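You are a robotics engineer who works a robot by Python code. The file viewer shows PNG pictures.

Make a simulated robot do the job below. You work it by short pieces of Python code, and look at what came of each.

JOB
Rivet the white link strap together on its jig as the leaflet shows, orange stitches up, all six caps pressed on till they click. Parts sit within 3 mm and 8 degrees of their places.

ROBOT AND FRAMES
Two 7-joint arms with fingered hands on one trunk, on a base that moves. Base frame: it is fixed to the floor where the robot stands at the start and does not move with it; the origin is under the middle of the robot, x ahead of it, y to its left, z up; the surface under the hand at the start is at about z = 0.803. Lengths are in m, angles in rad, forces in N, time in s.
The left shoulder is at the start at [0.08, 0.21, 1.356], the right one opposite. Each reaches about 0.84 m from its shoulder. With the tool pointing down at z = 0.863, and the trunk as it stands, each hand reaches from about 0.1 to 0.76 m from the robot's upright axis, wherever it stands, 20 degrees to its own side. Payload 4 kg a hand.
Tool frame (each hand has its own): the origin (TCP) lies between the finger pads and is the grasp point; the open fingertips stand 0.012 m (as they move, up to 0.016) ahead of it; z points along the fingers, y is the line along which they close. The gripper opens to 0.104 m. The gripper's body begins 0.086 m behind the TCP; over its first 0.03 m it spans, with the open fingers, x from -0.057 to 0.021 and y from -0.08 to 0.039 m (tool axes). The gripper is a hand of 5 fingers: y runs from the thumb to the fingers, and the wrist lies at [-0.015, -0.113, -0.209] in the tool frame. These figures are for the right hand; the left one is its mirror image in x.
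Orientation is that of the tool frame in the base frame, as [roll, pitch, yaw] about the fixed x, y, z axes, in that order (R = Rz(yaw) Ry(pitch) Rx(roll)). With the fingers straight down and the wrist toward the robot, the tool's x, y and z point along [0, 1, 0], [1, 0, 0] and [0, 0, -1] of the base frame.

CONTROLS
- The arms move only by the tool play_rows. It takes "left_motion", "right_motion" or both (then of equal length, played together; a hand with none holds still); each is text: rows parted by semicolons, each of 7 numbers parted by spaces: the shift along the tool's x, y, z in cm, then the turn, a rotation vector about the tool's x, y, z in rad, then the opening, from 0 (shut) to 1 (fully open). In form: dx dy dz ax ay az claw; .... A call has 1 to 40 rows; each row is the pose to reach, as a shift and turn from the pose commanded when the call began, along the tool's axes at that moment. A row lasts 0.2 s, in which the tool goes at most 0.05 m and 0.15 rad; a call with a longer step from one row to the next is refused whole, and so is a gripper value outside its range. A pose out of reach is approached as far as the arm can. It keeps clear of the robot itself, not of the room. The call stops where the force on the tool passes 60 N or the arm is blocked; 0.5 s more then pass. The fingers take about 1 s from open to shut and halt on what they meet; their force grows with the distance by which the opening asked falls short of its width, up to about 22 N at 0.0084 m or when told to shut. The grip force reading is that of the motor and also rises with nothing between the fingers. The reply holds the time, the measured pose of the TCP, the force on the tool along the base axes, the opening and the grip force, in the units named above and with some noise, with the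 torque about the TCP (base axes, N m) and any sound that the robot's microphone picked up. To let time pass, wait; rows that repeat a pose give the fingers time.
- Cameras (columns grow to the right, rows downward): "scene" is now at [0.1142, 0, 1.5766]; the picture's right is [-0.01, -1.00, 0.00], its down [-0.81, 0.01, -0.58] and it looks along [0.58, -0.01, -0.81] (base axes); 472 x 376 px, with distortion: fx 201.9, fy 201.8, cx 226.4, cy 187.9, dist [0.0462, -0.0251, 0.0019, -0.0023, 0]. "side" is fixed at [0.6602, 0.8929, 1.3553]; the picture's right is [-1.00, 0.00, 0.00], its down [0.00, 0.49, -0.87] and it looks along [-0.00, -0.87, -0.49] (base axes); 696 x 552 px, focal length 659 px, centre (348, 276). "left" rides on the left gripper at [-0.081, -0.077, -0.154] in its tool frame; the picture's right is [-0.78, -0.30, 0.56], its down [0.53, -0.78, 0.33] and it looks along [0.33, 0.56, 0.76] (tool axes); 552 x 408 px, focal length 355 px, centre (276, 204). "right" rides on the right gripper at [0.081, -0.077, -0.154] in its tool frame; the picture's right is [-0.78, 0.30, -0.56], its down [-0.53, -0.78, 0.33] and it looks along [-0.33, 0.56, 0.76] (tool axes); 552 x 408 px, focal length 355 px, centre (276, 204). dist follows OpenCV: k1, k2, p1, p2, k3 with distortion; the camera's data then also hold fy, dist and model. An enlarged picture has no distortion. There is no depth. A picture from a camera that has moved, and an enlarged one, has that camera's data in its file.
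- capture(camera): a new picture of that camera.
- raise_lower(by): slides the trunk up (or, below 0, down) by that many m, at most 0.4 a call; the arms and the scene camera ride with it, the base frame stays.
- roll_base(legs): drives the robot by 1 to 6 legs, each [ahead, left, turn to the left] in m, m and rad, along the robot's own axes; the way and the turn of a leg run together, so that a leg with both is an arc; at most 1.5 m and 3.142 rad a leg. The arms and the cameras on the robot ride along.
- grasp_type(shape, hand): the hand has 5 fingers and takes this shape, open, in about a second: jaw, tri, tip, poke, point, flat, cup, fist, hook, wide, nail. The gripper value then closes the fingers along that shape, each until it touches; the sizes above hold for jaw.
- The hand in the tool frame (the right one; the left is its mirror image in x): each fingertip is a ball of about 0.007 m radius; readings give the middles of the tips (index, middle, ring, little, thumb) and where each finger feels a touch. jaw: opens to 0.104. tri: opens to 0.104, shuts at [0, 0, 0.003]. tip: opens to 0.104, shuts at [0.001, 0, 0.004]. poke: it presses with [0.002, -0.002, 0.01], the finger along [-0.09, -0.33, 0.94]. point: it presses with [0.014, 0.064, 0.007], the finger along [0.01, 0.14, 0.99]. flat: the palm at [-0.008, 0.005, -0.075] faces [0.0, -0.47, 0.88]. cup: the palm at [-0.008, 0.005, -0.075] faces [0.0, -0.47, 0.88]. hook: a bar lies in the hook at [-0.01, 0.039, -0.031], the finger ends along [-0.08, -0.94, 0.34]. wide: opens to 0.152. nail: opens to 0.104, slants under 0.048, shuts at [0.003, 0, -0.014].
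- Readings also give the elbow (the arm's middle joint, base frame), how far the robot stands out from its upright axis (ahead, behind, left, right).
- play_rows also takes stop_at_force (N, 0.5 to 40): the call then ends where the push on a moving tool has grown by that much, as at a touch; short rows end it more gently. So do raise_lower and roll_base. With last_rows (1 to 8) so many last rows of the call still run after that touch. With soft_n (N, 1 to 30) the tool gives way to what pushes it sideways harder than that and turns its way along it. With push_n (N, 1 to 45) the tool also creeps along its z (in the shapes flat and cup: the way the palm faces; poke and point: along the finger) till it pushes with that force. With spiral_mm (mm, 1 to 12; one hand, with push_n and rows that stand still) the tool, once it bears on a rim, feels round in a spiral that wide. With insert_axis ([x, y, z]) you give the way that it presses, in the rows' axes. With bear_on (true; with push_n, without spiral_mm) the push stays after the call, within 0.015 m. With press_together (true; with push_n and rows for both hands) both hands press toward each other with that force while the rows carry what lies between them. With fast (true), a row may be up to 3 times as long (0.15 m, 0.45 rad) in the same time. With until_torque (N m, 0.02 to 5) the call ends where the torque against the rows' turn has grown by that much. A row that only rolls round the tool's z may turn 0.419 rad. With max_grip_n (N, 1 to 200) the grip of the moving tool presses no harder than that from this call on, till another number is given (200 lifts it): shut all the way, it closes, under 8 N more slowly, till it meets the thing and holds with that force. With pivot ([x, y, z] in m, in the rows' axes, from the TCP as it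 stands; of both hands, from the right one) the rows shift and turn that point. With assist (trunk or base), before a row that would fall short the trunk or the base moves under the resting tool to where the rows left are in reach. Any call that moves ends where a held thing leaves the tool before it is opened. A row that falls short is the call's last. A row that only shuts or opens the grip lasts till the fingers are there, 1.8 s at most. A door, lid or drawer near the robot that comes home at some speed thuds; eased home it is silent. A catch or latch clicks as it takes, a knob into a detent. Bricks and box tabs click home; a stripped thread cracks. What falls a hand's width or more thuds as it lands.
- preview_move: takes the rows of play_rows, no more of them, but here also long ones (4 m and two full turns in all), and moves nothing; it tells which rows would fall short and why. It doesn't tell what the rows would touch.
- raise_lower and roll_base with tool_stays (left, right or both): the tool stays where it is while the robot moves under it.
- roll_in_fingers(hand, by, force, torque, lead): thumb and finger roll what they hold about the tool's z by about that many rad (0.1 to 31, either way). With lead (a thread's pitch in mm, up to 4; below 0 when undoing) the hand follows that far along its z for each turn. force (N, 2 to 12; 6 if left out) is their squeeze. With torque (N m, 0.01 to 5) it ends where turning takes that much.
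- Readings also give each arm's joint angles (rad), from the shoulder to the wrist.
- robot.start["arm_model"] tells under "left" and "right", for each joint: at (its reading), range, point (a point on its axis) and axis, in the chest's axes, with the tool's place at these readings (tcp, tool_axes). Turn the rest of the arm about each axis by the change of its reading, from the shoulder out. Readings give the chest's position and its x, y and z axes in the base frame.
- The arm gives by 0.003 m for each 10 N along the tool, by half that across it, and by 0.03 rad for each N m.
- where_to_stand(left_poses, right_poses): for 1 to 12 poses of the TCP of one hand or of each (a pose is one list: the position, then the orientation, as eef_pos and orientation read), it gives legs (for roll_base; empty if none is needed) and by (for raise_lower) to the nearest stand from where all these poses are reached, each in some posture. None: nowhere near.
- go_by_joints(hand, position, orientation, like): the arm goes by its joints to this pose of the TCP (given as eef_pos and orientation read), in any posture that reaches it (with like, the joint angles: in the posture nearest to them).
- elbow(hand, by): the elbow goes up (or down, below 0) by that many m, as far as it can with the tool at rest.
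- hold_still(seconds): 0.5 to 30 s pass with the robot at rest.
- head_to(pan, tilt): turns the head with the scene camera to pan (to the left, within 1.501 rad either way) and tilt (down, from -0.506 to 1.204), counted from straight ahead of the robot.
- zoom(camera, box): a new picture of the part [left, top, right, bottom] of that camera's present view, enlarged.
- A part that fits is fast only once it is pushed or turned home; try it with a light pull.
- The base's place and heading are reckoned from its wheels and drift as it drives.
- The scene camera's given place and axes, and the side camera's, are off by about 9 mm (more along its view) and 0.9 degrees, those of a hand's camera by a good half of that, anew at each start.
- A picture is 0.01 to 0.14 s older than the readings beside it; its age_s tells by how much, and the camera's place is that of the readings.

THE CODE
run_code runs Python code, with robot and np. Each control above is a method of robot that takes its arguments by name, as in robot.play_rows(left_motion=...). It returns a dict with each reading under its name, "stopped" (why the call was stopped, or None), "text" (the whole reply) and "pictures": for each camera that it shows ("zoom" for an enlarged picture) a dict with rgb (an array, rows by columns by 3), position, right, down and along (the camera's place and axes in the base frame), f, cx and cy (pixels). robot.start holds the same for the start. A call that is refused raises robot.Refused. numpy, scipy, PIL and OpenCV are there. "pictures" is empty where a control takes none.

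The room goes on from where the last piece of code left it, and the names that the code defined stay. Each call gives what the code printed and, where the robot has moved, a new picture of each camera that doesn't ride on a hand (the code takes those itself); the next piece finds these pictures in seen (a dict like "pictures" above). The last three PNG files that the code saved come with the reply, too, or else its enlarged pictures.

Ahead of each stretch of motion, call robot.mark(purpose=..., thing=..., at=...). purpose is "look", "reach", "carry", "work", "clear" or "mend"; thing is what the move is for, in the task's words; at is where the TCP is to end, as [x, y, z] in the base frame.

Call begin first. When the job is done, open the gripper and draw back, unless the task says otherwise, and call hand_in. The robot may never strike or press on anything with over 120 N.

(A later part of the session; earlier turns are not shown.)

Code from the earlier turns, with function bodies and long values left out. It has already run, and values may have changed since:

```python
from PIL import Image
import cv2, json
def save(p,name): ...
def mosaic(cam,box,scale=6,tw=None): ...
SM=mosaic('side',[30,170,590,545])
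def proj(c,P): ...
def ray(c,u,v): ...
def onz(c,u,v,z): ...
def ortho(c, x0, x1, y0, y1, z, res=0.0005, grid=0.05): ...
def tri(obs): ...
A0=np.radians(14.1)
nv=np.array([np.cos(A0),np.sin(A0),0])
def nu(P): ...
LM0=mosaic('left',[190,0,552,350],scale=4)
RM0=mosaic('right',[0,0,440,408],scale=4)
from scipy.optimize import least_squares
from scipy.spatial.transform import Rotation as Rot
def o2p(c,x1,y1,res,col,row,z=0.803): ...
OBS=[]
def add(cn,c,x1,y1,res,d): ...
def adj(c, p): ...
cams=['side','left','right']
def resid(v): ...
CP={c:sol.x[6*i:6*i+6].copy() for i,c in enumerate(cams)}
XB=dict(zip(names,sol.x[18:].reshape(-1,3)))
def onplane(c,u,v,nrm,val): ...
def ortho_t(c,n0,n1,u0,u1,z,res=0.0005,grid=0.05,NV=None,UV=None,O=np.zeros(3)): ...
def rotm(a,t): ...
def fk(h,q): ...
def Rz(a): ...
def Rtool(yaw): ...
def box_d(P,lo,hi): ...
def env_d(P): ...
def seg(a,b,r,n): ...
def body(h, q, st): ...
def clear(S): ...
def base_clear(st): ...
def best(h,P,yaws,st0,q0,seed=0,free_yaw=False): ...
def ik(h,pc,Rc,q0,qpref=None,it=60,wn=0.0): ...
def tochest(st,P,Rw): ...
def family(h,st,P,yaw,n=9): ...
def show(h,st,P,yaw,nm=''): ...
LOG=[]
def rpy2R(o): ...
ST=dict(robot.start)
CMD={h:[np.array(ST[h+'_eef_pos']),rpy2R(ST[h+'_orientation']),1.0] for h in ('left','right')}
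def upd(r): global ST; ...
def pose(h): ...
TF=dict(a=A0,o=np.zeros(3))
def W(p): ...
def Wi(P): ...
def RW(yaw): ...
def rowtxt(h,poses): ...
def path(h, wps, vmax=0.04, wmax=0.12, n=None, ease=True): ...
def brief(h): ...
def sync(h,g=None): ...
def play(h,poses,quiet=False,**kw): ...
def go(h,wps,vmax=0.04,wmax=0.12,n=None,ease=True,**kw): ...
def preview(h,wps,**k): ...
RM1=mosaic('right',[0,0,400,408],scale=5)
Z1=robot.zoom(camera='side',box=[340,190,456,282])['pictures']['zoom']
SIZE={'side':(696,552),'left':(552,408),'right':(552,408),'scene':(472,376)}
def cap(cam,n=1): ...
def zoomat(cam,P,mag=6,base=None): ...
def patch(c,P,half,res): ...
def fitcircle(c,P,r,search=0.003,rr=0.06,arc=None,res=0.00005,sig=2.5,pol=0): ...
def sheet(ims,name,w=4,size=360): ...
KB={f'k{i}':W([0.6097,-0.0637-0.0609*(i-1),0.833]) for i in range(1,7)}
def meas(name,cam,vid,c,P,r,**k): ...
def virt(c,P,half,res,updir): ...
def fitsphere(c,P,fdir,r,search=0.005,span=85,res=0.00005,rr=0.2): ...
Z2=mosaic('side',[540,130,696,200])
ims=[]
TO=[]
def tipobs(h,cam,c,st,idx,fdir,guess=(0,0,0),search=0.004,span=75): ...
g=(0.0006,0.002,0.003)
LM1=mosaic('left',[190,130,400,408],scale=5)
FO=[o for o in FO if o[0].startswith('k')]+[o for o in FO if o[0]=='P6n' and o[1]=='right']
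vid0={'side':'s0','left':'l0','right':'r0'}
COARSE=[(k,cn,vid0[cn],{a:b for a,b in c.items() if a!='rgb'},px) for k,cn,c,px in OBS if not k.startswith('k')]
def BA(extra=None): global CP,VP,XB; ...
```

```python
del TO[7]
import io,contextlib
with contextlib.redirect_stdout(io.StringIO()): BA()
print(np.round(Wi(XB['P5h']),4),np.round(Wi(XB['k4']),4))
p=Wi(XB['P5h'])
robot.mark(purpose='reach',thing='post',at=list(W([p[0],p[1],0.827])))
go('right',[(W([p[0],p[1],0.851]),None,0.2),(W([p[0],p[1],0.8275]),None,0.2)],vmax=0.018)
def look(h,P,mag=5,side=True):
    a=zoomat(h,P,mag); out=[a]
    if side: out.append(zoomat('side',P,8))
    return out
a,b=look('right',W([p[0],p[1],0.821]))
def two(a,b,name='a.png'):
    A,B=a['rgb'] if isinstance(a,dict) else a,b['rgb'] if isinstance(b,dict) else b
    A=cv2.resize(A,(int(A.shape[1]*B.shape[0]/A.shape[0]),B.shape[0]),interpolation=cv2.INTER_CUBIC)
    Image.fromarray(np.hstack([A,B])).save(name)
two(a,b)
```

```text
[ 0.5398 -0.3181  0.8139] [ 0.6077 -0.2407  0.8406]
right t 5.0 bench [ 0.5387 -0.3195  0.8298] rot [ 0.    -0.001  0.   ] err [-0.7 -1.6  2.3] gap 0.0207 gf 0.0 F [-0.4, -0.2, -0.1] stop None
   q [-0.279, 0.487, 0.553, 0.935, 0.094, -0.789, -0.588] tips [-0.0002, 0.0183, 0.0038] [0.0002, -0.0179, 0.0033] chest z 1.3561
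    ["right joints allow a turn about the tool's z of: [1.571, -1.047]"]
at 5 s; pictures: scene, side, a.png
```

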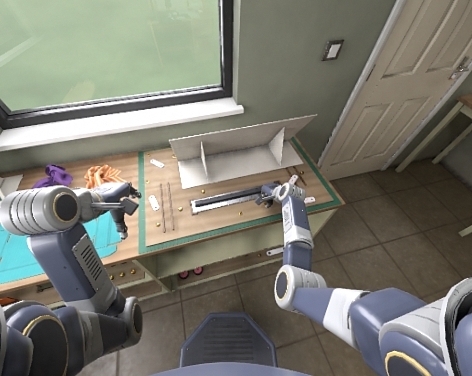

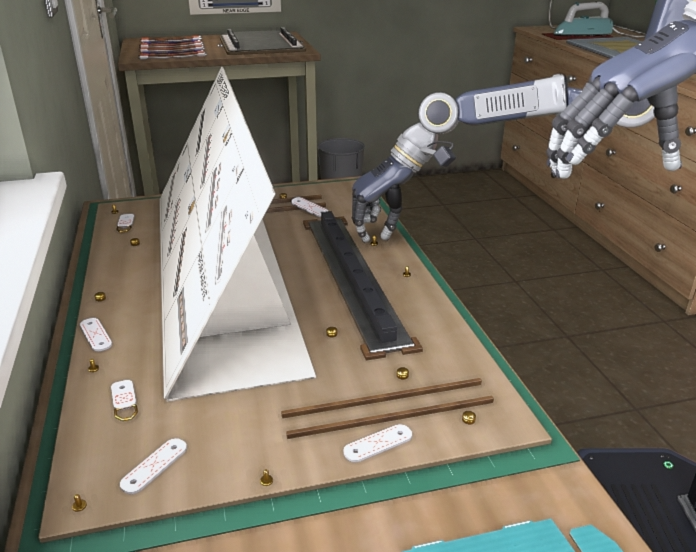

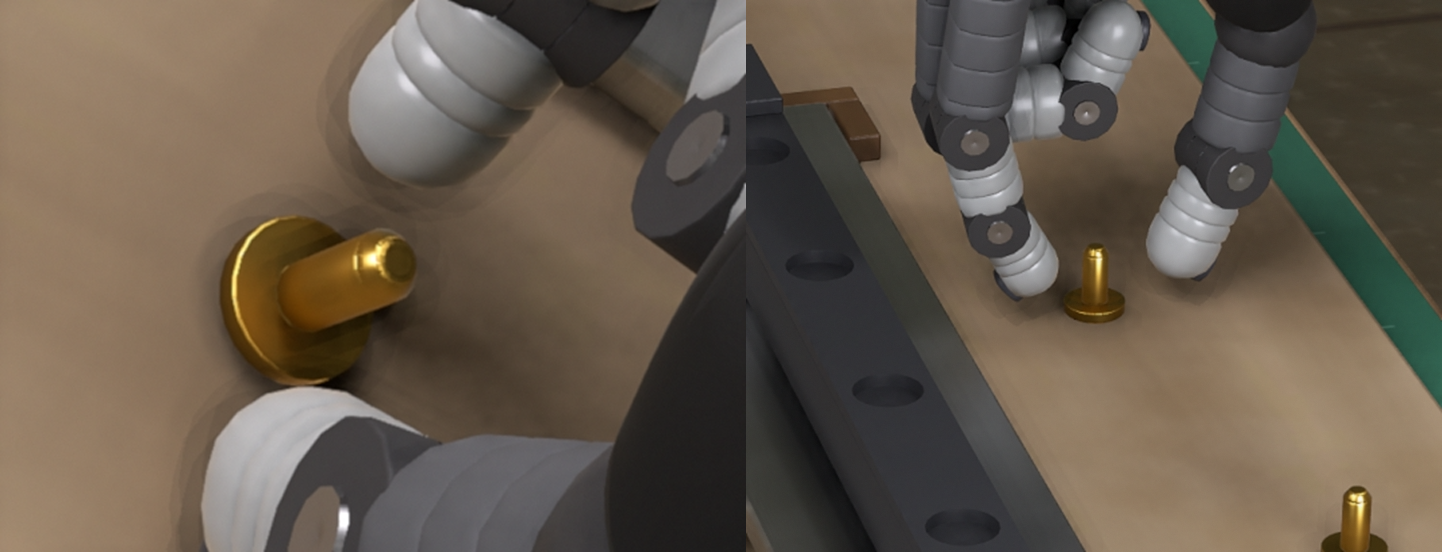

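```python
from scipy.spatial import ConvexHull
from scipy import ndimage as ndi
# nominal camera mounts in the tool frame
def camB(c):
    B=np.array([c['right'],c['down'],c['along']]).T; U,_,Vt=np.linalg.svd(B); return U@Vt
MNT={}
for h,cs in (('right',[(robot.start['pictures']['right'],robot.start),(RM1,LOG[1])]),('left',[(robot.start['pictures']['left'],robot.start),(LM1,LOG[1])])):
    ts=[];Rs=[]
    for c,s in cs:
        R=rpy2R(s[h+'_orientation']); ts.append(R.T@(c['position']-np.array(s[h+'_eef_pos']))); Rs.append(R.T@camB(c))
    print(h,np.round(ts,4)); MNT[h]=(np.mean(ts,0),Rot.from_matrix(Rs).mean().as_matrix())
def campose(h,c=None):
    c=c or cap(h); R=camB(c)@MNT[h][1].T; return c['position']-R@MNT[h][0],R
print(np.round(Wi(campose('right')[0]),4))
def goldmask(rgb):
    f=cv2.GaussianBlur(rgb.astype(np.float32),(0,0),1.0); r,g,b=f[...,0],f[...,1],f[...,2]
    m=((b+4)/(r+4)<0.42)|((r>235)&(g>205)&(b<g-45))
    m=ndi.binary_closing(m,iterations=3); m=ndi.binary_fill_holes(m); return ndi.binary_opening(m,iterations=2)
POST=[[(0,7.0),(2.8,7.0)],[(2.8,2.95),(14.5,2.95),(16.6,2.45),(17.6,1.5)]]
TH=np.linspace(0,2*np.pi,48,endpoint=False)
def hulls(c,P,R,prof):
    out=[]
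    for part in prof:
        pts=np.vstack([np.c_[r*np.cos(TH),r*np.sin(TH),np.full(len(TH),z)] for z,r in part])*0.001
        q=proj(c,P+pts@R.T); out.append((ConvexHull(q),q))
    return out
def sdist(H,pts): return np.min([(pts@h.equations[:,:2].T+h.equations[:,2]).max(1) for h,_ in H],0)
def edgepts(c,P,prof,R=np.eye(3),margin=0.004,mask=None):
    m=goldmask(c['rgb']) if mask is None else mask
    cs,_=cv2.findContours(m.astype(np.uint8),cv2.RETR_EXTERNAL,cv2.CHAIN_APPROX_NONE)
    if not cs: return np.zeros((0,2))
    pts=np.vstack([x[:,0,:] for x in cs]).astype(float)+0.5
    sc=c['f']/np.linalg.norm(P-c['position']); Hh,Ww=m.shape
    ok=(np.abs(sdist(hulls(c,P,R,prof),pts))<margin*sc)&(pts[:,0]>4)&(pts[:,1]>4)&(pts[:,0]<Ww-4)&(pts[:,1]<Hh-4)
    return pts[ok][::2]
def fitrev(views,P0,prof,zfix=None,tilt=False,margin=0.004,R0=np.eye(3),zs=0.00005):
    P0=np.asarray(P0,float); E=[edgepts(c,P0,prof,R0,margin) for c in views]
    def un(v): return P0+v[:3]*0.001,Rot.from_rotvec([v[3]*.1,v[4]*.1,0]).as_matrix()@R0
    def res(v):
        P,R=un(v); r=[]
        for c,e in zip(views,E):
            if len(e): r+=list((sdist(hulls(c,P,R,prof),e)+0.5)*np.linalg.norm(P-c['position'])/c['f']*1000*np.sqrt(150/max(len(e),150)))
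        return np.array(r)
    def pri(v): return np.r_[v[3:]*(0.05 if tilt else 100),0 if zfix is None else (un(v)[0][2]-zfix)/zs*0.3]
    v=np.zeros(5)
    for s in (1.0,0.3,0.08):
        def rr(v):
            r=res(v); return np.r_[np.sign(r)*s*np.sqrt(np.log1p((r/s)**2)),pri(v)]
        v=least_squares(rr,v,diff_step=None,x_scale=1,max_nfev=25).x
    P,R=un(v); ims=[]
    for c,e in zip(views,E):
        im=c['rgb'].copy()
        for h,q in hulls(c,P,R,prof): cv2.polylines(im,[np.round((q[h.vertices]-0.5)*16).astype(np.int32)],True,(0,0,255),1,cv2.LINE_AA,4)
        ims.append(im)
    return dict(P=P,R=R,tilt=Rz(-TF['a'])@R[:,2],ims=ims,med=float(np.median(np.abs(res(v)))))
ac,bc=adj(a,CP['right']),adj(b,CP['side'])
f=fitrev([ac,bc],W([0.5398,-0.3181,0.811]),POST); print(np.round(Wi(f['P']),4),f['med'])
for c in (ac,bc):
    g=fitrev([c],f['P'],POST,zfix=0.811); print(np.round(Wi(g['P']),4),g['med'])
two(*f['ims'])
```

```text
right [[ 0.0807 -0.0784 -0.1543]
 [ 0.082  -0.078  -0.1561]]
left [[-0.0815 -0.0773 -0.1542]
 [-0.0815 -0.0772 -0.1542]]
[ 0.5375 -0.3171  0.8274]
[ 0.5396 -0.3175  0.8097] 0.23897028877453924
[ 0.5389 -0.317   0.811 ] 0.18194102834018544
[ 0.5385 -0.3212  0.811 ] 0.1519920925246097
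at 5 s; pictures: a.png
```

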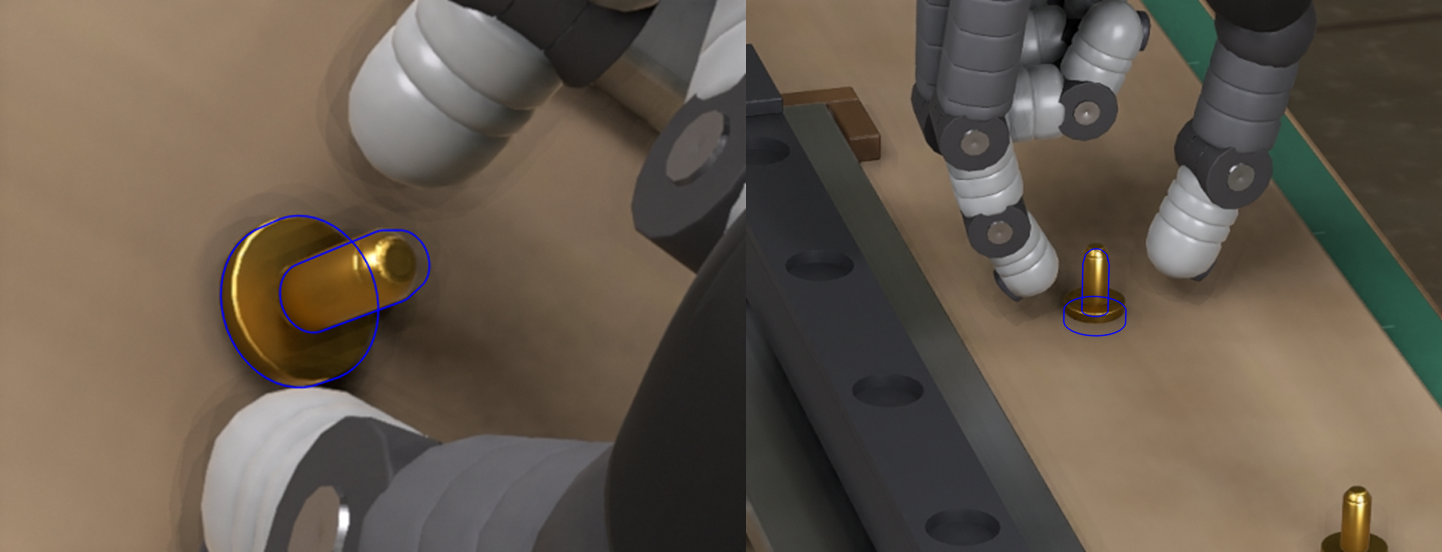

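```python
ml=MNT['left']; Mx=np.diag([-1,1,1.])
Rr=MNT['right'][1]; Rl=Mx@ml[1]@np.diag([-1,1,1.])
print(np.round(Rot.from_matrix(Rr.T@Rl).as_rotvec(),4)); print(np.round(Rl,4))
Rm=Rot.from_matrix([Rl,Rl,Rr]).mean().as_matrix()
MNT['right']=(np.array([0.0813,-0.0773,-0.1542]),Rm); MNT['left']=(np.array([-0.0813,-0.0773,-0.1542]),Mx@Rm@np.diag([-1,1,1.]))
for i in range(3): print(np.round(Wi(campose('right')[0]),4))
def ratio(rgb):
    f=cv2.GaussianBlur(rgb.astype(np.float32),(0,0),1.0); return (f[...,2]+2)/(f[...,0]+2)
A=np.clip(ratio(a['rgb'])*255,0,255).astype(np.uint8); B=np.clip(ratio(b['rgb'])*255,0,255).astype(np.uint8)
two(cv2.applyColorMap(A,cv2.COLORMAP_JET)[...,::-1],cv2.applyColorMap(B,cv2.COLORMAP_JET)[...,::-1])
print(np.round(ratio(a['rgb'])[215,150:300:4],2)); print(np.round(ratio(b['rgb'])[300:345:2,348],2))
```

```text
[-0.0004 -0.0014  0.0008]
[[-0.7764 -0.5346 -0.3338]
 [ 0.2962 -0.777   0.5554]
 [-0.5563  0.3324  0.7616]]
[ 0.5367 -0.3172  0.8285]
[ 0.5367 -0.3172  0.8285]
[ 0.5367 -0.3172  0.8285]
[0.69 0.69 0.7  0.55 0.22 0.31 0.42 0.19 0.19 0.19 0.19 0.2  0.2  0.22
 0.14 0.11 0.11 0.12 0.13 0.15 0.16 0.17 0.17 0.17 0.18 0.18 0.17 0.18
 0.18 0.17 0.18 0.18 0.18 0.18 0.18 0.19 0.23 0.34]
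[0.21 0.2  0.17 0.13 0.1  0.07 0.17 0.32 0.22 0.22 0.22 0.31 0.57 0.67
 0.67 0.67 0.67 0.66 0.66 0.66 0.66 0.66 0.65]
at 5 s; pictures: a.png
```

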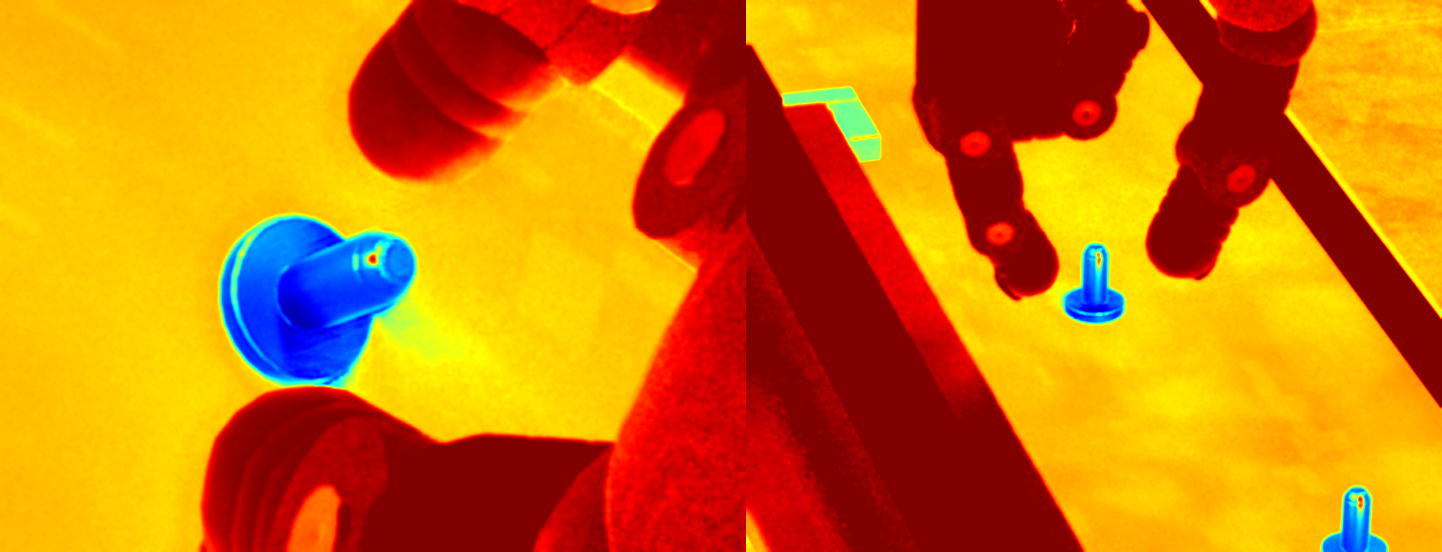

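```python
r=upd(robot.hold_still(seconds=0.5)); brief('right')
for h in ('right','left'):
    c=cap(h); p,R=pose(h); print(h,np.round(R.T@(c['position']-p),4),np.round(Wi(campose(h,c)[0]),4),np.round(Rot.from_matrix(R.T@campose(h,c)[1]).as_rotvec(),4))
a,b=look('right',W([0.54,-0.318,0.821])); ac,bc=adj(a,CP['right']),adj(b,CP['side'])
def postprof(rh,hh,rs,ht,tl=3.0,rt=1.5): return [[(0,rh-0.15),(0.15,rh),(hh-0.2,rh),(hh,rh-0.2)],[(hh,rs),(ht-tl,rs),(ht-tl*0.4,rs-(rs-rt)*0.35),(ht,rt)]]
ims=[]
for c in (ac,bc):
    P0=W([0.539,-0.318,0.811]); e=edgepts(c,P0,POST)
    def rs_(v):
        P=P0+np.r_[v[:2],0]*0.001; return (sdist(hulls(c,P,np.eye(3),postprof(*v[2:])),e)+0.5)*np.linalg.norm(P-c['position'])/c['f']*1000
    s=least_squares(rs_,[0,0,7,2.5,2.9,17],loss='soft_l1',f_scale=0.1); print(np.round(Wi(P0+np.r_[s.x[:2],0]*.001),4),np.round(s.x[2:],2),np.median(np.abs(s.fun)))
    im=c['rgb'].copy()
    for h,q in hulls(c,P0+np.r_[s.x[:2],0]*.001,np.eye(3),postprof(*s.x[2:])): cv2.polylines(im,[np.round((q[h.vertices]-0.5)*16).astype(np.int32)],True,(0,0,255),1,cv2.LINE_AA,4)
    ims.append(im)
two(*ims)
```

```text
right t 5.5 bench [ 0.5386 -0.3191  0.83  ] rot [ 0.    -0.003  0.   ] err [-0.9 -1.3  2.5] gap 0.0207 gf 0.0 F [-0.3, -0.1, -0.2] stop None
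   q [-0.281, 0.485, 0.553, 0.937, 0.094, -0.789, -0.586] tips [-0.0002, 0.0183, 0.0038] [0.0002, -0.0179, 0.0033] chest z 1.3561
right [ 0.0837 -0.079  -0.1529] [ 0.5366 -0.3169  0.8286] [ 0.0015 -0.0008  0.0003]
left [-0.0816 -0.0772 -0.1542] [0.4296 0.1491 1.1241] [ 0.0008 -0.0001 -0.0001]
[ 0.5391 -0.3169  0.811 ] [ 6.89  2.55  3.07 15.78] 0.060015068113085504
[ 0.5388 -0.3209  0.811 ] [ 6.77  2.46  2.82 15.89] 0.07278186317166402
at 6 s; pictures: scene, side, a.png
```

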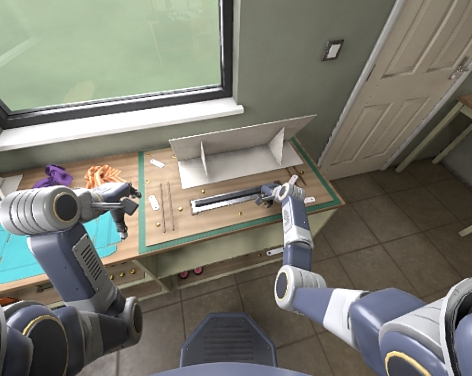

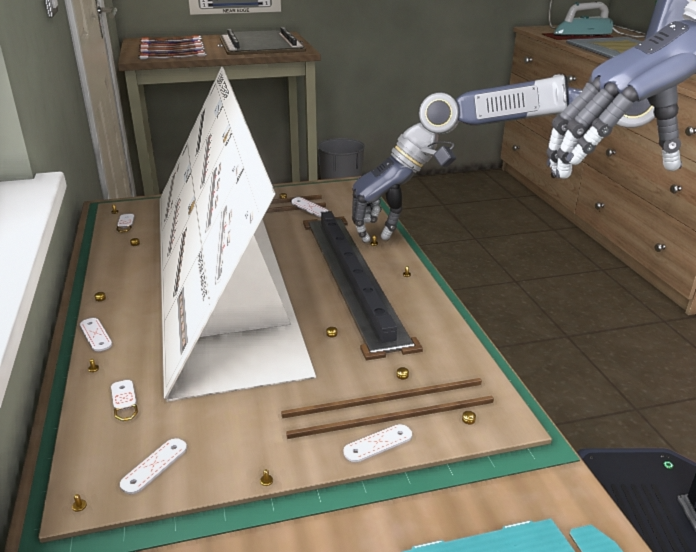

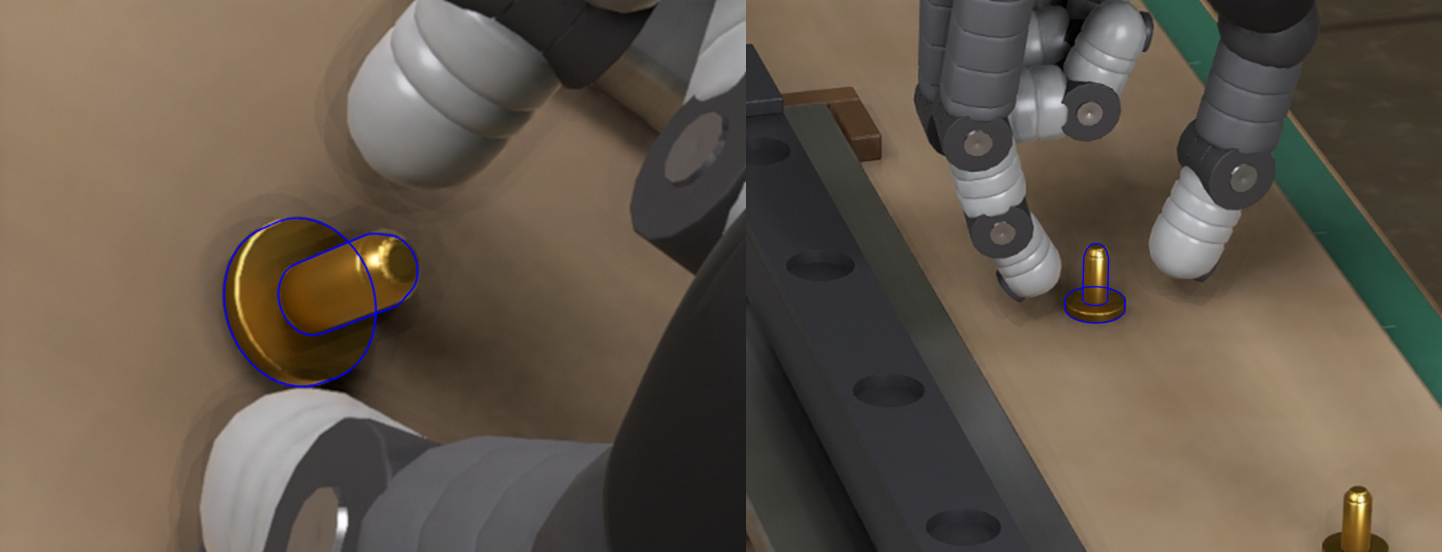

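```python
POST=postprof(6.9,2.5,2.97,15.9)
def fakest(h,c,st):
    p,R=campose(h,c); return {h+'_eef_pos':p,h+'_orientation':Rot.from_matrix(R).as_euler('xyz'),h+'_fingertips':st[h+'_fingertips']}
old=TO; TO=[]
src=[('right',RM1,LOG[1]),('right',RM1,LOG[1]),('right',RM1,LOG[1]),('right',RM1,LOG[1]),('right',RM0,robot.start),('right',RM0,robot.start),('left',LM1,LOG[1]),('left',LM1,LOG[1])]
for (cam,c,P,px,h,idx),(hh,hc,st) in zip(old,src):
    p,R=campose(h,hc); TO.append((cam,c,p+R@np.array(st[h+'_fingertips'][idx]),px,h,idx))
ims=[]; RM2=mosaic('right',[150,0,400,350],scale=5); s2=fakest('right',RM2,ST)
for cam,c in (('right',RM2),('side',b)):
    tipobs('right',cam,c,s2,0,[0,-.6,.8],(0,0,0),0.003); tipobs('right',cam,c,s2,4,[0,.3,.95],(0,0,0),0.003)
meas('k4','right','r2',RM2,XB['k4'],0.0075) if 0<proj(adj(RM2,CP['right']),XB['k4'])[0]<1250 and 60<proj(adj(RM2,CP['right']),XB['k4'])[1] else None
meas('k5','right','r2',RM2,XB['k5'],0.0075)
for cam,vid,c in (('right','r2',a),('side','s0',b)):
    cc=adj(c,CP[cam]); f=fitrev([cc],W([0.539,-0.318,0.811]),POST,zfix=0.811); print(np.round(Wi(f['P']),4),f['med'])
    FO.append(('P5c',cam,vid,{k:v for k,v in c.items() if k!='rgb'},proj(cc,f['P']+[0,0,0.005])))
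COARSE=[o for o in COARSE if not o[0].startswith(('P5','P6'))]; FO=[o for o in FO if o[0]!='P6n']
sheet(ims,'a.png',6,250)
BA(lambda g:[(g('P5c')[2]-0.005-g('bnl')[2])/0.0003])
```

```text
right right 0 off [ 0.9 -0.6  0.8] r 6.62
right right 4 off [0.3 0.1 0.2] r 8.00
right side 0 off [-0.3 -0.2 -0.6] r 6.62
right side 4 off [-0.8  0.3 -1.4] r 8.00
k4 right r2 [ 0.605  -0.24    0.8406] r 7.35 s 0.225
k5 right r2 [ 0.6049 -0.2989  0.8406] r 7.33 s 0.196
[ 0.5392 -0.3169  0.811 ] 0.046313026320411496
[ 0.5387 -0.3209  0.811 ] 0.09214478801709972
{'side': array([ 0.0056, -0.0044,  0.0053, -0.0044,  0.0019,  0.0004]), 'left': array([-0.0025, -0.001 ,  0.0029,  0.0026, -0.0029,  0.005 ]), 'right': array([-0.0041,  0.0064, -0.0009,  0.0044,  0.0067,  0.0016])} max 2.9 cost 27.4
tip res [ 1.1  0.4 -0.3  1.1 -0.2 -2.2 -0.2 -1.6 -0.4  0.5 -0.9  0.4 -0.1  1.1
 -1.3 -0.2  1.  -1.1 -0.4 -0.6 -0.5  0.5  0.   1.3]
{'l0': array([-0. , -0.1,  0. ,  0.3, -0. ,  0.1]), 'r0': array([ 0. , -0.1,  0. ,  0.6,  0.1,  0.2]), 'r1': array([-0.6,  0.3,  0.2, -0.9, -0.8, -0.4]), 'r2': array([ 0.8, -0.2, -0.2,  0.5,  0.9,  0.1])}
L1a [0.9471 0.1597 0.8166]; L1b [0.9038 0.1183 0.8168]; L2a [0.7063 0.1745 0.8162]; L2b [0.6485 0.1594 0.8162]; L4a [ 0.6037 -0.4666  0.818 ]; L5b [ 0.5064 -0.5349  0.8152]; P1t [0.9996 0.1767 0.8289]; P5c [ 0.5392 -0.3183  0.8168]; bfl [1.0343 0.2069 0.8113]; bnl [0.4795 0.2071 0.8114]; bnr [ 0.4784 -0.6299  0.8113]; gus [ 0.7317 -0.0965  0.8156]; jfl [0.6387 0.0018 0.8197]; jfr [ 0.6383 -0.4272  0.8194]; jnl [0.5762 0.0017 0.8192]; k1 [ 0.6075 -0.0614  0.8401]; k2 [ 0.6074 -0.1214  0.8401]; k3 [ 0.6074 -0.1813  0.8401]; k4 [ 0.6073 -0.2412  0.8401]; k5 [ 0.6072 -0.3011  0.8401]; k6 [ 0.6072 -0.361   0.8401]; lnl [0.7217 0.0317 0.8146];
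at 6 s; pictures: a.png
```

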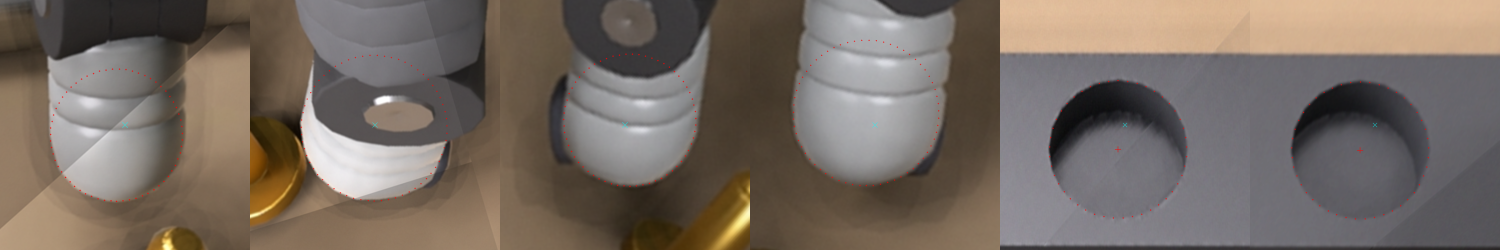

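```python
def rel(h,d): return CMD[h][0]+Rz(TF['a'])@np.asarray(d,float)
def hold(h,g,n=1): return [(CMD[h][0].copy(),CMD[h][1].copy(),g)]*n
CL=[]
def truth(h,pr=True):
    c=cap(h); p,R=campose(h,c); CL.append((h,CMD[h][0].copy(),pose(h)[0],p,np.array(ST[h+'_joint angles'])))
    if pr: print('   cam-TCP',np.round(Wi(p),4),'minus cmd',np.round(Rz(-TF['a'])@(p-CMD[h][0])*1000,1))
    return p,R
p1=rel('right',[0.0019,-0.0003,-0.0017]); R=CMD['right'][1]
play('right',[(p1,R,0.16),(p1,R,0.0),(p1,R,0.0)],max_grip_n=8)
truth('right')
a,b=look('right',W([0.54,-0.318,0.821])); ac,bc=adj(a,CP['right']),adj(b,CP['side'])
f=fitrev([ac,bc],W([0.539,-0.318,0.8116]),POST,tilt=True); print(np.round(Wi(f['P']),4),np.round(f['tilt'],3),f['med']); two(*f['ims'])
```

```text
right t 7.2 bench [ 0.54   -0.3187  0.8271] rot [ 0.    -0.003  0.   ] err [-1.5 -0.7  1.3] gap 0.0034 gf 8.2 F [-0.1, 0.2, 0.0] stop None
   q [-0.272, 0.497, 0.553, 0.909, 0.093, -0.775, -0.593] tips [0.0017, 0.0074, 0.0041] [-0.0001, -0.0085, 0.0022] chest z 1.3561
    ['right_touch: [[0.0002, 0.0021, 0.0038], -, -, -, [0.0012, -0.0028, 0.003]]', "right joints allow a turn about the tool's z of: [1.571, -0.873]"]
   cam-TCP [ 0.5409 -0.3183  0.8276] minus cmd [-0.8  0.1  1.8]
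[ 0.5386 -0.318   0.8131] [ 0.174 -0.048  0.984] 0.5147620610616522
at 7 s; pictures: scene, side, a.png
```

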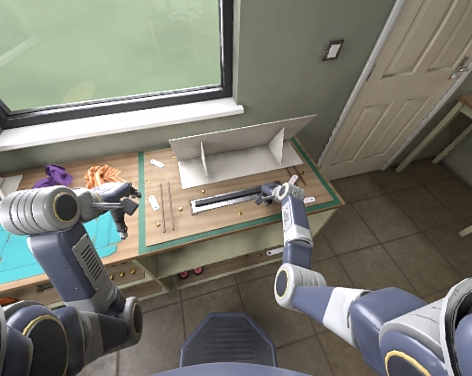

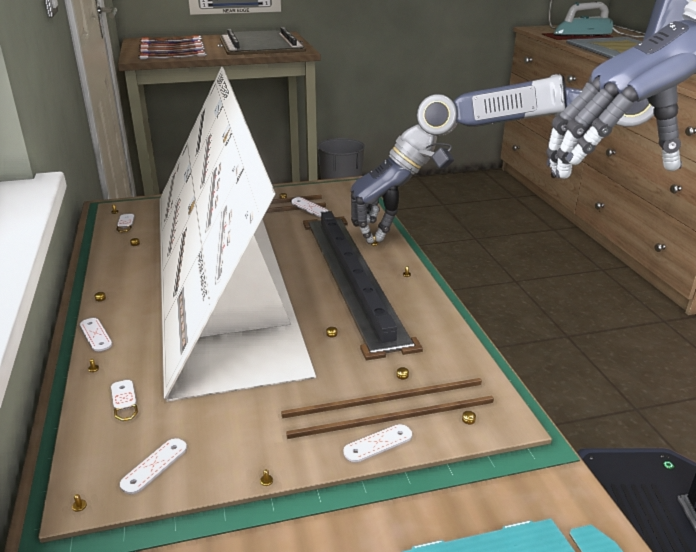

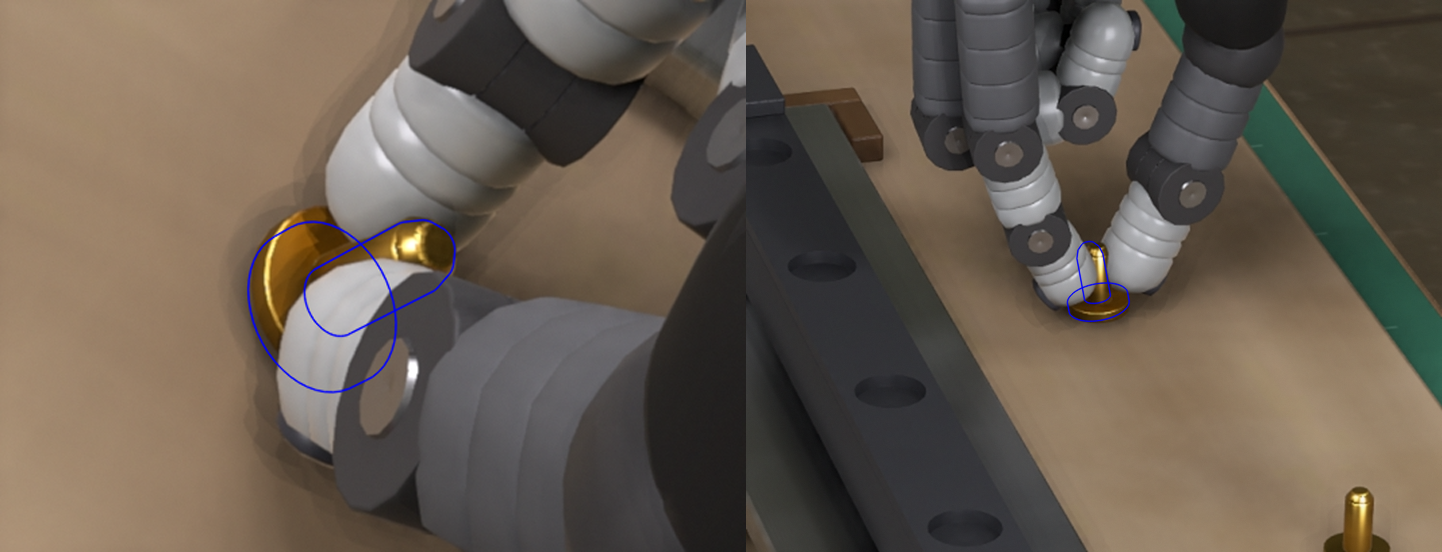

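```python
KB={k:XB[k].copy() for k in XB if k.startswith('k')}
ims=[]
for k in ('k4','k5'):
    c=zoomat('right',KB[k]); f=fitcircle(adj(c,CP['right']),KB[k],0.00742,rr=0.03); print(k,'now',np.round(Wi(f['P']),4),round(f['r']*1000,2))
    f=fitcircle(adj(RM2,CP['right']),KB[k],0.00742,rr=0.03); print(k,'before',np.round(Wi(f['P']),4),round(f['r']*1000,2))
def fingerhulls(h,c,pR=None,grow=0.0006):
    p,R=pR or campose(h); t=ST[h+'_fingertips']; out=[]
    for idx,r,d in ((0,0.0068,[0,0.55,-0.83]),(4,0.0083,[0,-0.33,-0.94])):
        pts=[]
        for s in (0,0.025):
            C=p+R@(np.array(t[idx])+s*np.array(d)); q=proj(c,C); rp=(r+grow+s*0.06)*c['f']/((C-c['position'])@c['along'])
            pts.append(q+rp*np.c_[np.cos(TH),np.sin(TH)])
        q=np.vstack(pts); out.append((ConvexHull(q),q))
    return out
def fitrev(views,P0,prof,zfix=None,tilt=False,margin=0.004,R0=np.eye(3),zs=0.00005,excl=None,tw=0.05,pin=None):
    P0=np.asarray(P0,float); E=[edgepts(c,P0,prof,R0,margin) for c in views]
    if excl is not None: E=[e[sdist(x,e)>0] if (x is not None and len(e)) else e for e,x in zip(E,excl)]
    def un(v): return P0+v[:3]*0.001,Rot.from_rotvec([v[3]*.1,v[4]*.1,0]).as_matrix()@R0
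    def res(v):
        P,R=un(v); r=[]
        for c,e in zip(views,E):
            if len(e): r+=list((sdist(hulls(c,P,R,prof),e)+0.5)*np.linalg.norm(P-c['position'])/c['f']*1000*np.sqrt(150/max(len(e),150)))
        return np.array(r)
    def pri(v):
        P,R=un(v)
        return np.r_[v[3:]*(tw if tilt else 100),0 if zfix is None else (P[2]-zfix)/zs*0.3, v[:3]*0.02, [] if pin is None else pin(P,R)]
    v=np.zeros(5)
    for s in (1.0,0.3,0.1):
        def rr(v):
            r=res(v); ss=np.where(r>0,2*s,s); return np.r_[np.sign(r)*ss*np.sqrt(np.log1p((r/ss)**2)),pri(v)]
        def jac(v):
            r0=rr(v); return np.array([(rr(v+np.eye(5)[i]*0.01)-r0)/0.01 for i in range(5)]).T
        v=least_squares(rr,v,jac=jac,max_nfev=20).x
    P,R=un(v); ims=[]
    for c,e in zip(views,E):
        im=c['rgb'].copy()
        for h,q in hulls(c,P,R,prof): cv2.polylines(im,[np.round((q[h.vertices]-0.5)*16).astype(np.int32)],True,(0,0,255),1,cv2.LINE_AA,4)
        for x in e[::3]: cv2.circle(im,(int(x[0]),int(x[1])),1,(255,0,0),-1)
        ims.append(im)
    return dict(P=P,R=R,tilt=Rz(-TF['a'])@R[:,2],ims=ims,med=float(np.median(np.abs(res(v)))))
f=fitrev([ac,bc],W([0.5385,-0.318,0.8125]),POST,tilt=True,excl=[fingerhulls('right',ac),fingerhulls('right',bc,grow=0)]); print(np.round(Wi(f['P']),4),np.round(f['tilt'],3),f['med']); two(*f['ims'])
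```

```text
k4 now [ 0.6093 -0.2414  0.8401] 7.52
k4 before [ 0.6059 -0.2407  0.8401] 7.42
k5 now [ 0.6092 -0.3017  0.8401] 7.52
k5 before [ 0.6058 -0.3001  0.8401] 7.4
[ 0.5388 -0.3166  0.8125] [ 0.267 -0.312  0.912] 0.347801887054327
at 7 s; pictures: a.png
```

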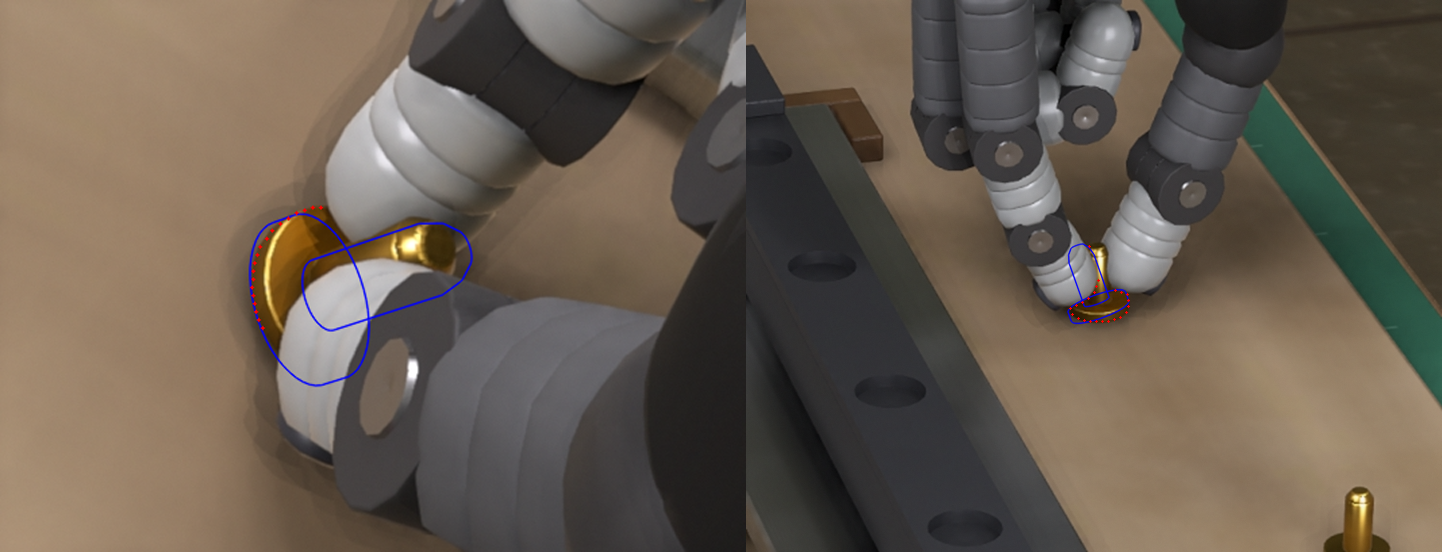

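```python
def fkw(h,st):
    p,R,pts,_=fk(h,np.array(st[h+'_joint angles'])); C=np.array(st['chest axes']).T; o=np.array(st['chest position'])
    return C@p+o,C@R,pts@C.T+o
views=[('r0',RM0,robot.start),('r1',RM1,LOG[1]),('r2',RM2,LOG[3]),('r3',a,LOG[4])]
ims=[]
KP={}
for vid,c,st in views:
    pr=np.array(st['right_eef_pos']); pc,Rc=campose('right',c); pf,Rf,_=fkw('right',st); Rr=rpy2R(st['right_orientation'])
    print(vid,'read',np.round(Wi(pr),4),'cam-read',np.round(Rz(-A0)@(pc-pr)*1000,1),'fk-read',np.round(Rz(-A0)@(pf-pr)*1000,1),'rot cam-read',np.round(Rz(-A0)@Rot.from_matrix(Rc@Rr.T).as_rotvec()*1000,1),'fk',np.round(Rz(-A0)@Rot.from_matrix(Rf@Rr.T).as_rotvec()*1000,1))
RM3=mosaic('right',[60,0,400,350],scale=5)
def shiftcam(c,d): e=dict(c); e['position']=c['position']+d; return e
def locate(c,marks,r=0.00745,search=0.005,pr=True):
    # shift of a camera that puts the seen circles on their known places
    A=np.zeros((3,3)); bb=np.zeros(3); rows=[]
    for P in marks:
        f=fitcircle(c,P,r,search=search,rr=0.03); d=ray(c,*f['px']); M=np.eye(3)-np.outer(d,d); A+=M; bb+=M@(P-c['position']); rows.append((M,P)); ims.append(f['im'])
    d=np.linalg.solve(A+np.eye(3)*1e-5,bb)
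    if pr: print('   shift',np.round(Rz(-TF['a'])@d*1000,2),'res',[round(float(np.linalg.norm(M@(P-c['position']-d)))*1000,2) for M,P in rows])
    return d
for vid,c,ks in (('r0',RM0,(2,3,4,5,6)),('r1',RM1,(3,4)),('r2',RM2,(4,5)),('r3',RM3,(4,5))):
    print(vid); locate(adj(c,CP['right']),[KB[f'k{i}'] for i in ks])
```

```text
r0 read [ 0.5392 -0.2549  1.1043] cam-read [-1.1 -0.4  0.2] fk-read [-2.7 -0.3  2.4] rot cam-read [-1.  -0.1  0.9] fk [-1.2 -3.   0.7]
r1 read [ 0.5234 -0.2789  0.8592] cam-read [-0.6  0.5  2. ] fk-read [-1.5  0.4  3.6] rot cam-read [-0.9 -0.7 -0.4] fk [ 0.5 -2.7 -2.5]
r2 read [ 0.5386 -0.3191  0.83  ] cam-read [-2.   2.2 -1.4] fk-read [-3.   1.7  1.5] rot cam-read [-0.8  1.5 -0.3] fk [-1.2  0.2  0.4]
r3 read [ 0.54   -0.3187  0.8271] cam-read [0.9 0.4 0.5] fk-read [-2.   0.3  0.9] rot cam-read [-1.9  0.7  0.2] fk [ 0.2  1.1 -0.5]
r0
   shift [0.39 0.05 0.06] res [0.01, 0.02, 0.04, 0.03, 0.03]
r1
   shift [-0.1   0.24 -1.28] res [0.02, 0.02]
r2
   shift [ 0.29 -0.51  1.01] res [0.04, 0.04]
r3
   shift [-1.03  0.2  -0.86] res [0.0, 0.0]
at 7 s; pictures: 239_zoom.png, 240_zoom.png, 241_zoom.png
```

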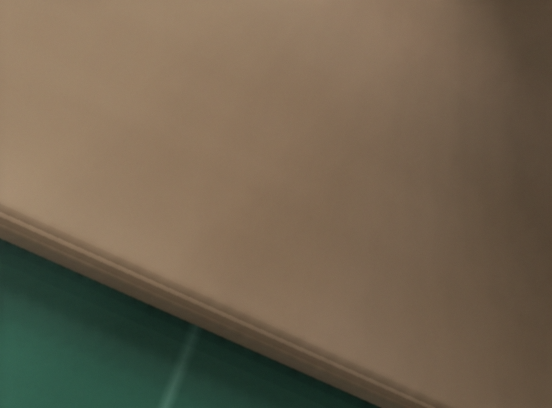

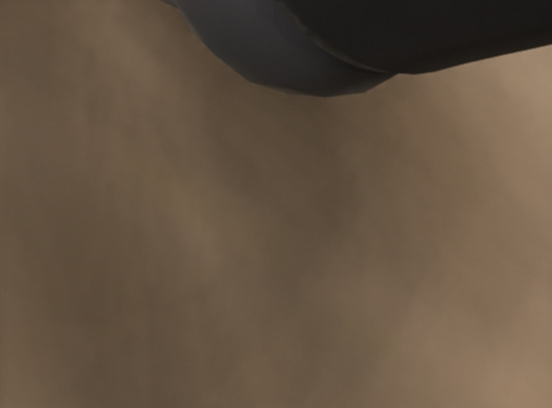

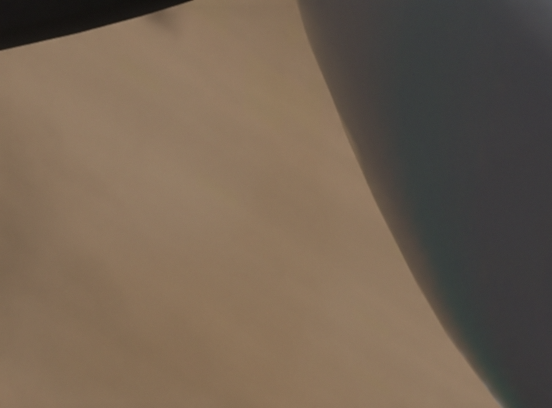

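```python
def Rfromtilt(t):
    t=Rz(TF['a'])@np.array([t[0],t[1],np.sqrt(1-t[0]**2-t[1]**2)]); ax=np.cross([0,0,1],t); s=np.linalg.norm(ax)
    return np.eye(3) if s<1e-9 else rotm(ax/s,np.arcsin(s))
d3=Rz(A0)@np.array([-1.03,0.2,-0.86])*0.001
ac=shiftcam(adj(a,CP['right']),d3); p_,R_=campose('right',a); pR=(p_+d3,R_)
fh=fingerhulls('right',ac,pR,grow=0.0002); fs=fingerhulls('right',bc,pR,grow=-0.0003)
f=fitrev([ac,bc],W([0.5385,-0.318,0.8125]),POST,tilt=True,R0=Rfromtilt([0.12,0]),excl=[[fh[1]],None]); print(np.round(Wi(f['P']),4),np.round(f['tilt'],3),f['med'])
for im,H in zip(f['ims'],(fh,fs)):
    for h_,q in H: cv2.polylines(im,[np.round(q[h_.vertices]).astype(np.int32)],True,(0,255,0),1)
two(f['ims'][0][120:360,130:420],cv2.resize(f['ims'][1][210:350,280:420],(700,700),interpolation=cv2.INTER_CUBIC)) if False else two(f['ims'][0][100:340,130:400],cv2.resize(f['ims'][1][210:350,280:420],(700,700),interpolation=cv2.INTER_CUBIC))
```

```text
[ 0.5387 -0.3175  0.8126] [ 0.07  -0.065  0.995] 0.12146703610332635
at 7 s; pictures: a.png
```

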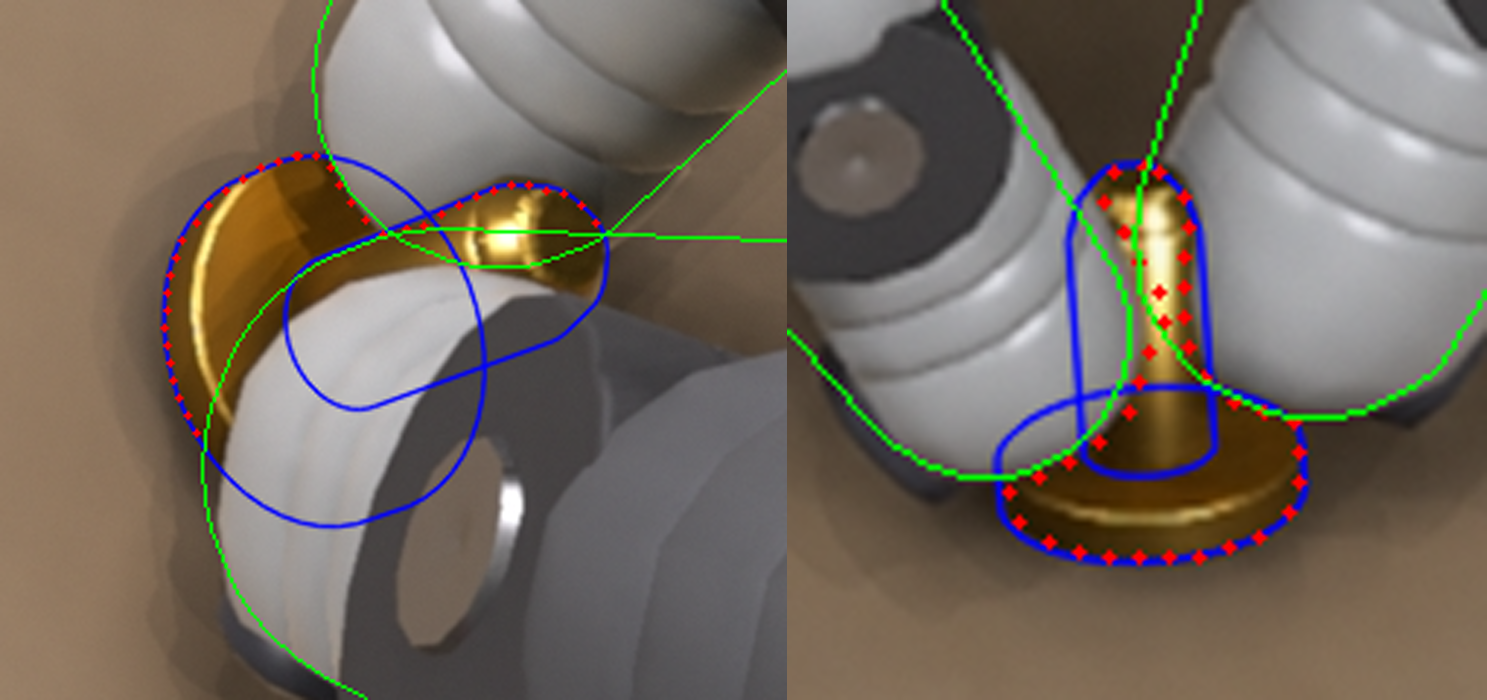

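```python
HELD={}
def setheld(h,P,R):
    p,Rc,_=CMD[h]; HELD[h]=(Rc.T@(P-p),Rc.T@R)
def heldnow(h):
    p,Rc,_=CMD[h]; return p+Rc@HELD[h][0],Rc@HELD[h][1]
def forobj(h,Pt,Rt=None,upright=False,yaw=0):
    # tool pose that puts the held thing at Pt
    if upright:
        P,R=heldnow(h); z=R[:,2]; ax=np.cross(z,[0,0,1]); s=np.linalg.norm(ax); dR=np.eye(3) if s<1e-9 else rotm(ax/s,np.arcsin(s)); Rc=Rz(yaw)@dR@CMD[h][1]
    elif Rt is None: Rc=CMD[h][1]
    else: Rc=Rt@HELD[h][1].T
    return np.asarray(Pt)-Rc@HELD[h][0],Rc
UP=np.array([0,0,1.])
setheld('right',f['P'],f['R'])
pt,Rt=forobj('right',KB['k5']+0.004*UP,upright=True)
robot.mark(purpose='carry',thing='post',at=list(pt-0.0065*UP))
p0=CMD['right'][0]
go('right',[(p0+0.02*UP,None,0),(0.5*(p0+pt)*[1,1,0]+UP*(pt[2]+0.012),Rt,0),(pt,Rt,0)],vmax=0.02)
import time
def camfix(h,ks,r=0.00745):
    c0=cap(h); A=np.zeros((3,3)); bb=np.zeros(3); rows=[]
    for k in ks:
        P=KB[k]; c=adj(zoomat(h,P,base=c0),CP[h]); f=fitcircle(c,P,r,search=0.005,rr=0.03); d=ray(c,*f['px']); M=np.eye(3)-np.outer(d,d); A+=M; bb+=M@(P-c['position']); rows.append((M,P-c['position'])); ims.append(f['im'])
    d=np.linalg.solve(A+np.eye(3)*1e-5,bb)
    print('   shift',np.round(Rz(-TF['a'])@d*1000,2),'res',[round(float(np.linalg.norm(M@(P-d)))*1000,2) for M,P in rows]); return d
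def crop(im,c,P,half,size=600):
    u,v=proj(c,P); r=half*c['f']/np.linalg.norm(P-c['position'])
    M=np.array([[size/2/r,0,size/2-(u-0.5)*size/2/r],[0,size/2/r,size/2-(v-0.5)*size/2/r]]); return cv2.warpAffine(im,M,(size,size),flags=cv2.INTER_CUBIC)
def drawcirc(im,c,P,r,col=(0,255,0)):
    q=proj(c,P+r*np.c_[np.cos(TH),np.sin(TH),0*TH]); cv2.polylines(im,[np.round((q-0.5)*16).astype(np.int32)],True,col,1,cv2.LINE_AA,4)
def seepost(h,ks,target,prof=None,P0=None,R0=None,extra=None):
    global ims; ims=[]; prof=prof or POST
    d=camfix(h,ks) if len(ks) else np.zeros(3)
    P,R=heldnow(h); P=P if P0 is None else P0; R=R if R0 is None else R0
    a=shiftcam(adj(zoomat(h,P+0.005*UP,4.5),CP[h]),d); b=shiftcam(adj(zoomat('side',P+0.005*UP,10),CP['side']),SIDE['d'])
    p_,R_=campose(h); fh=fingerhulls(h,a,(p_+d,R_),grow=0.0)
    for it in range(2):
        f=fitrev([a,b],P,prof,tilt=True,R0=R,excl=[[fh[1]],None],margin=0.004 if it==0 else 0.0012); P,R=f['P'],f['R']
    for im,c in zip(f['ims'],(a,b)): drawcirc(im,c,target,0.00745)
    two(crop(f['ims'][0],a,P+0.004*UP,0.018),crop(f['ims'][1],b,P+0.004*UP,0.018))
    print('   part - target',np.round(Rz(-TF['a'])@(P-target)*1000,2),'tilt',np.round(f['tilt'][:2],3),'med',round(f['med'],2)); return f
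SIDE=dict(d=np.zeros(3))
time.sleep(0.5); truth('right')
f=seepost('right',['k3','k4'],KB['k5'])
```

```text
right t 9.1 bench [ 0.6066 -0.3035  0.8602] rot [-0.066 -0.07   0.   ] err [-1.9 -3.   2.7] gap 0.0039 gf 7.8 F [0.2, -0.1, -0.7] stop None
   q [-0.281, 0.656, 0.504, 0.756, -0.059, -0.667, -0.473] tips [0.0017, 0.0074, 0.0041] [-0.0001, -0.0085, 0.0022] chest z 1.3561
    ['right_touch: [[0.001, 0.002, 0.0037], -, -, -, [0.0001, -0.0038, 0.003]]', "right joints allow a turn about the tool's z of: [1.222, -0.873]"]
   cam-TCP [ 0.6062 -0.3037  0.8605] minus cmd [-3.  -2.6  2.9]
   shift [-0.08  0.34 -0.73] res [0.01, 0.01]
   part - target [-1.69 -3.09  5.63] tilt [0.024 0.035] med 0.09
at 9 s; pictures: scene, side, a.png
```

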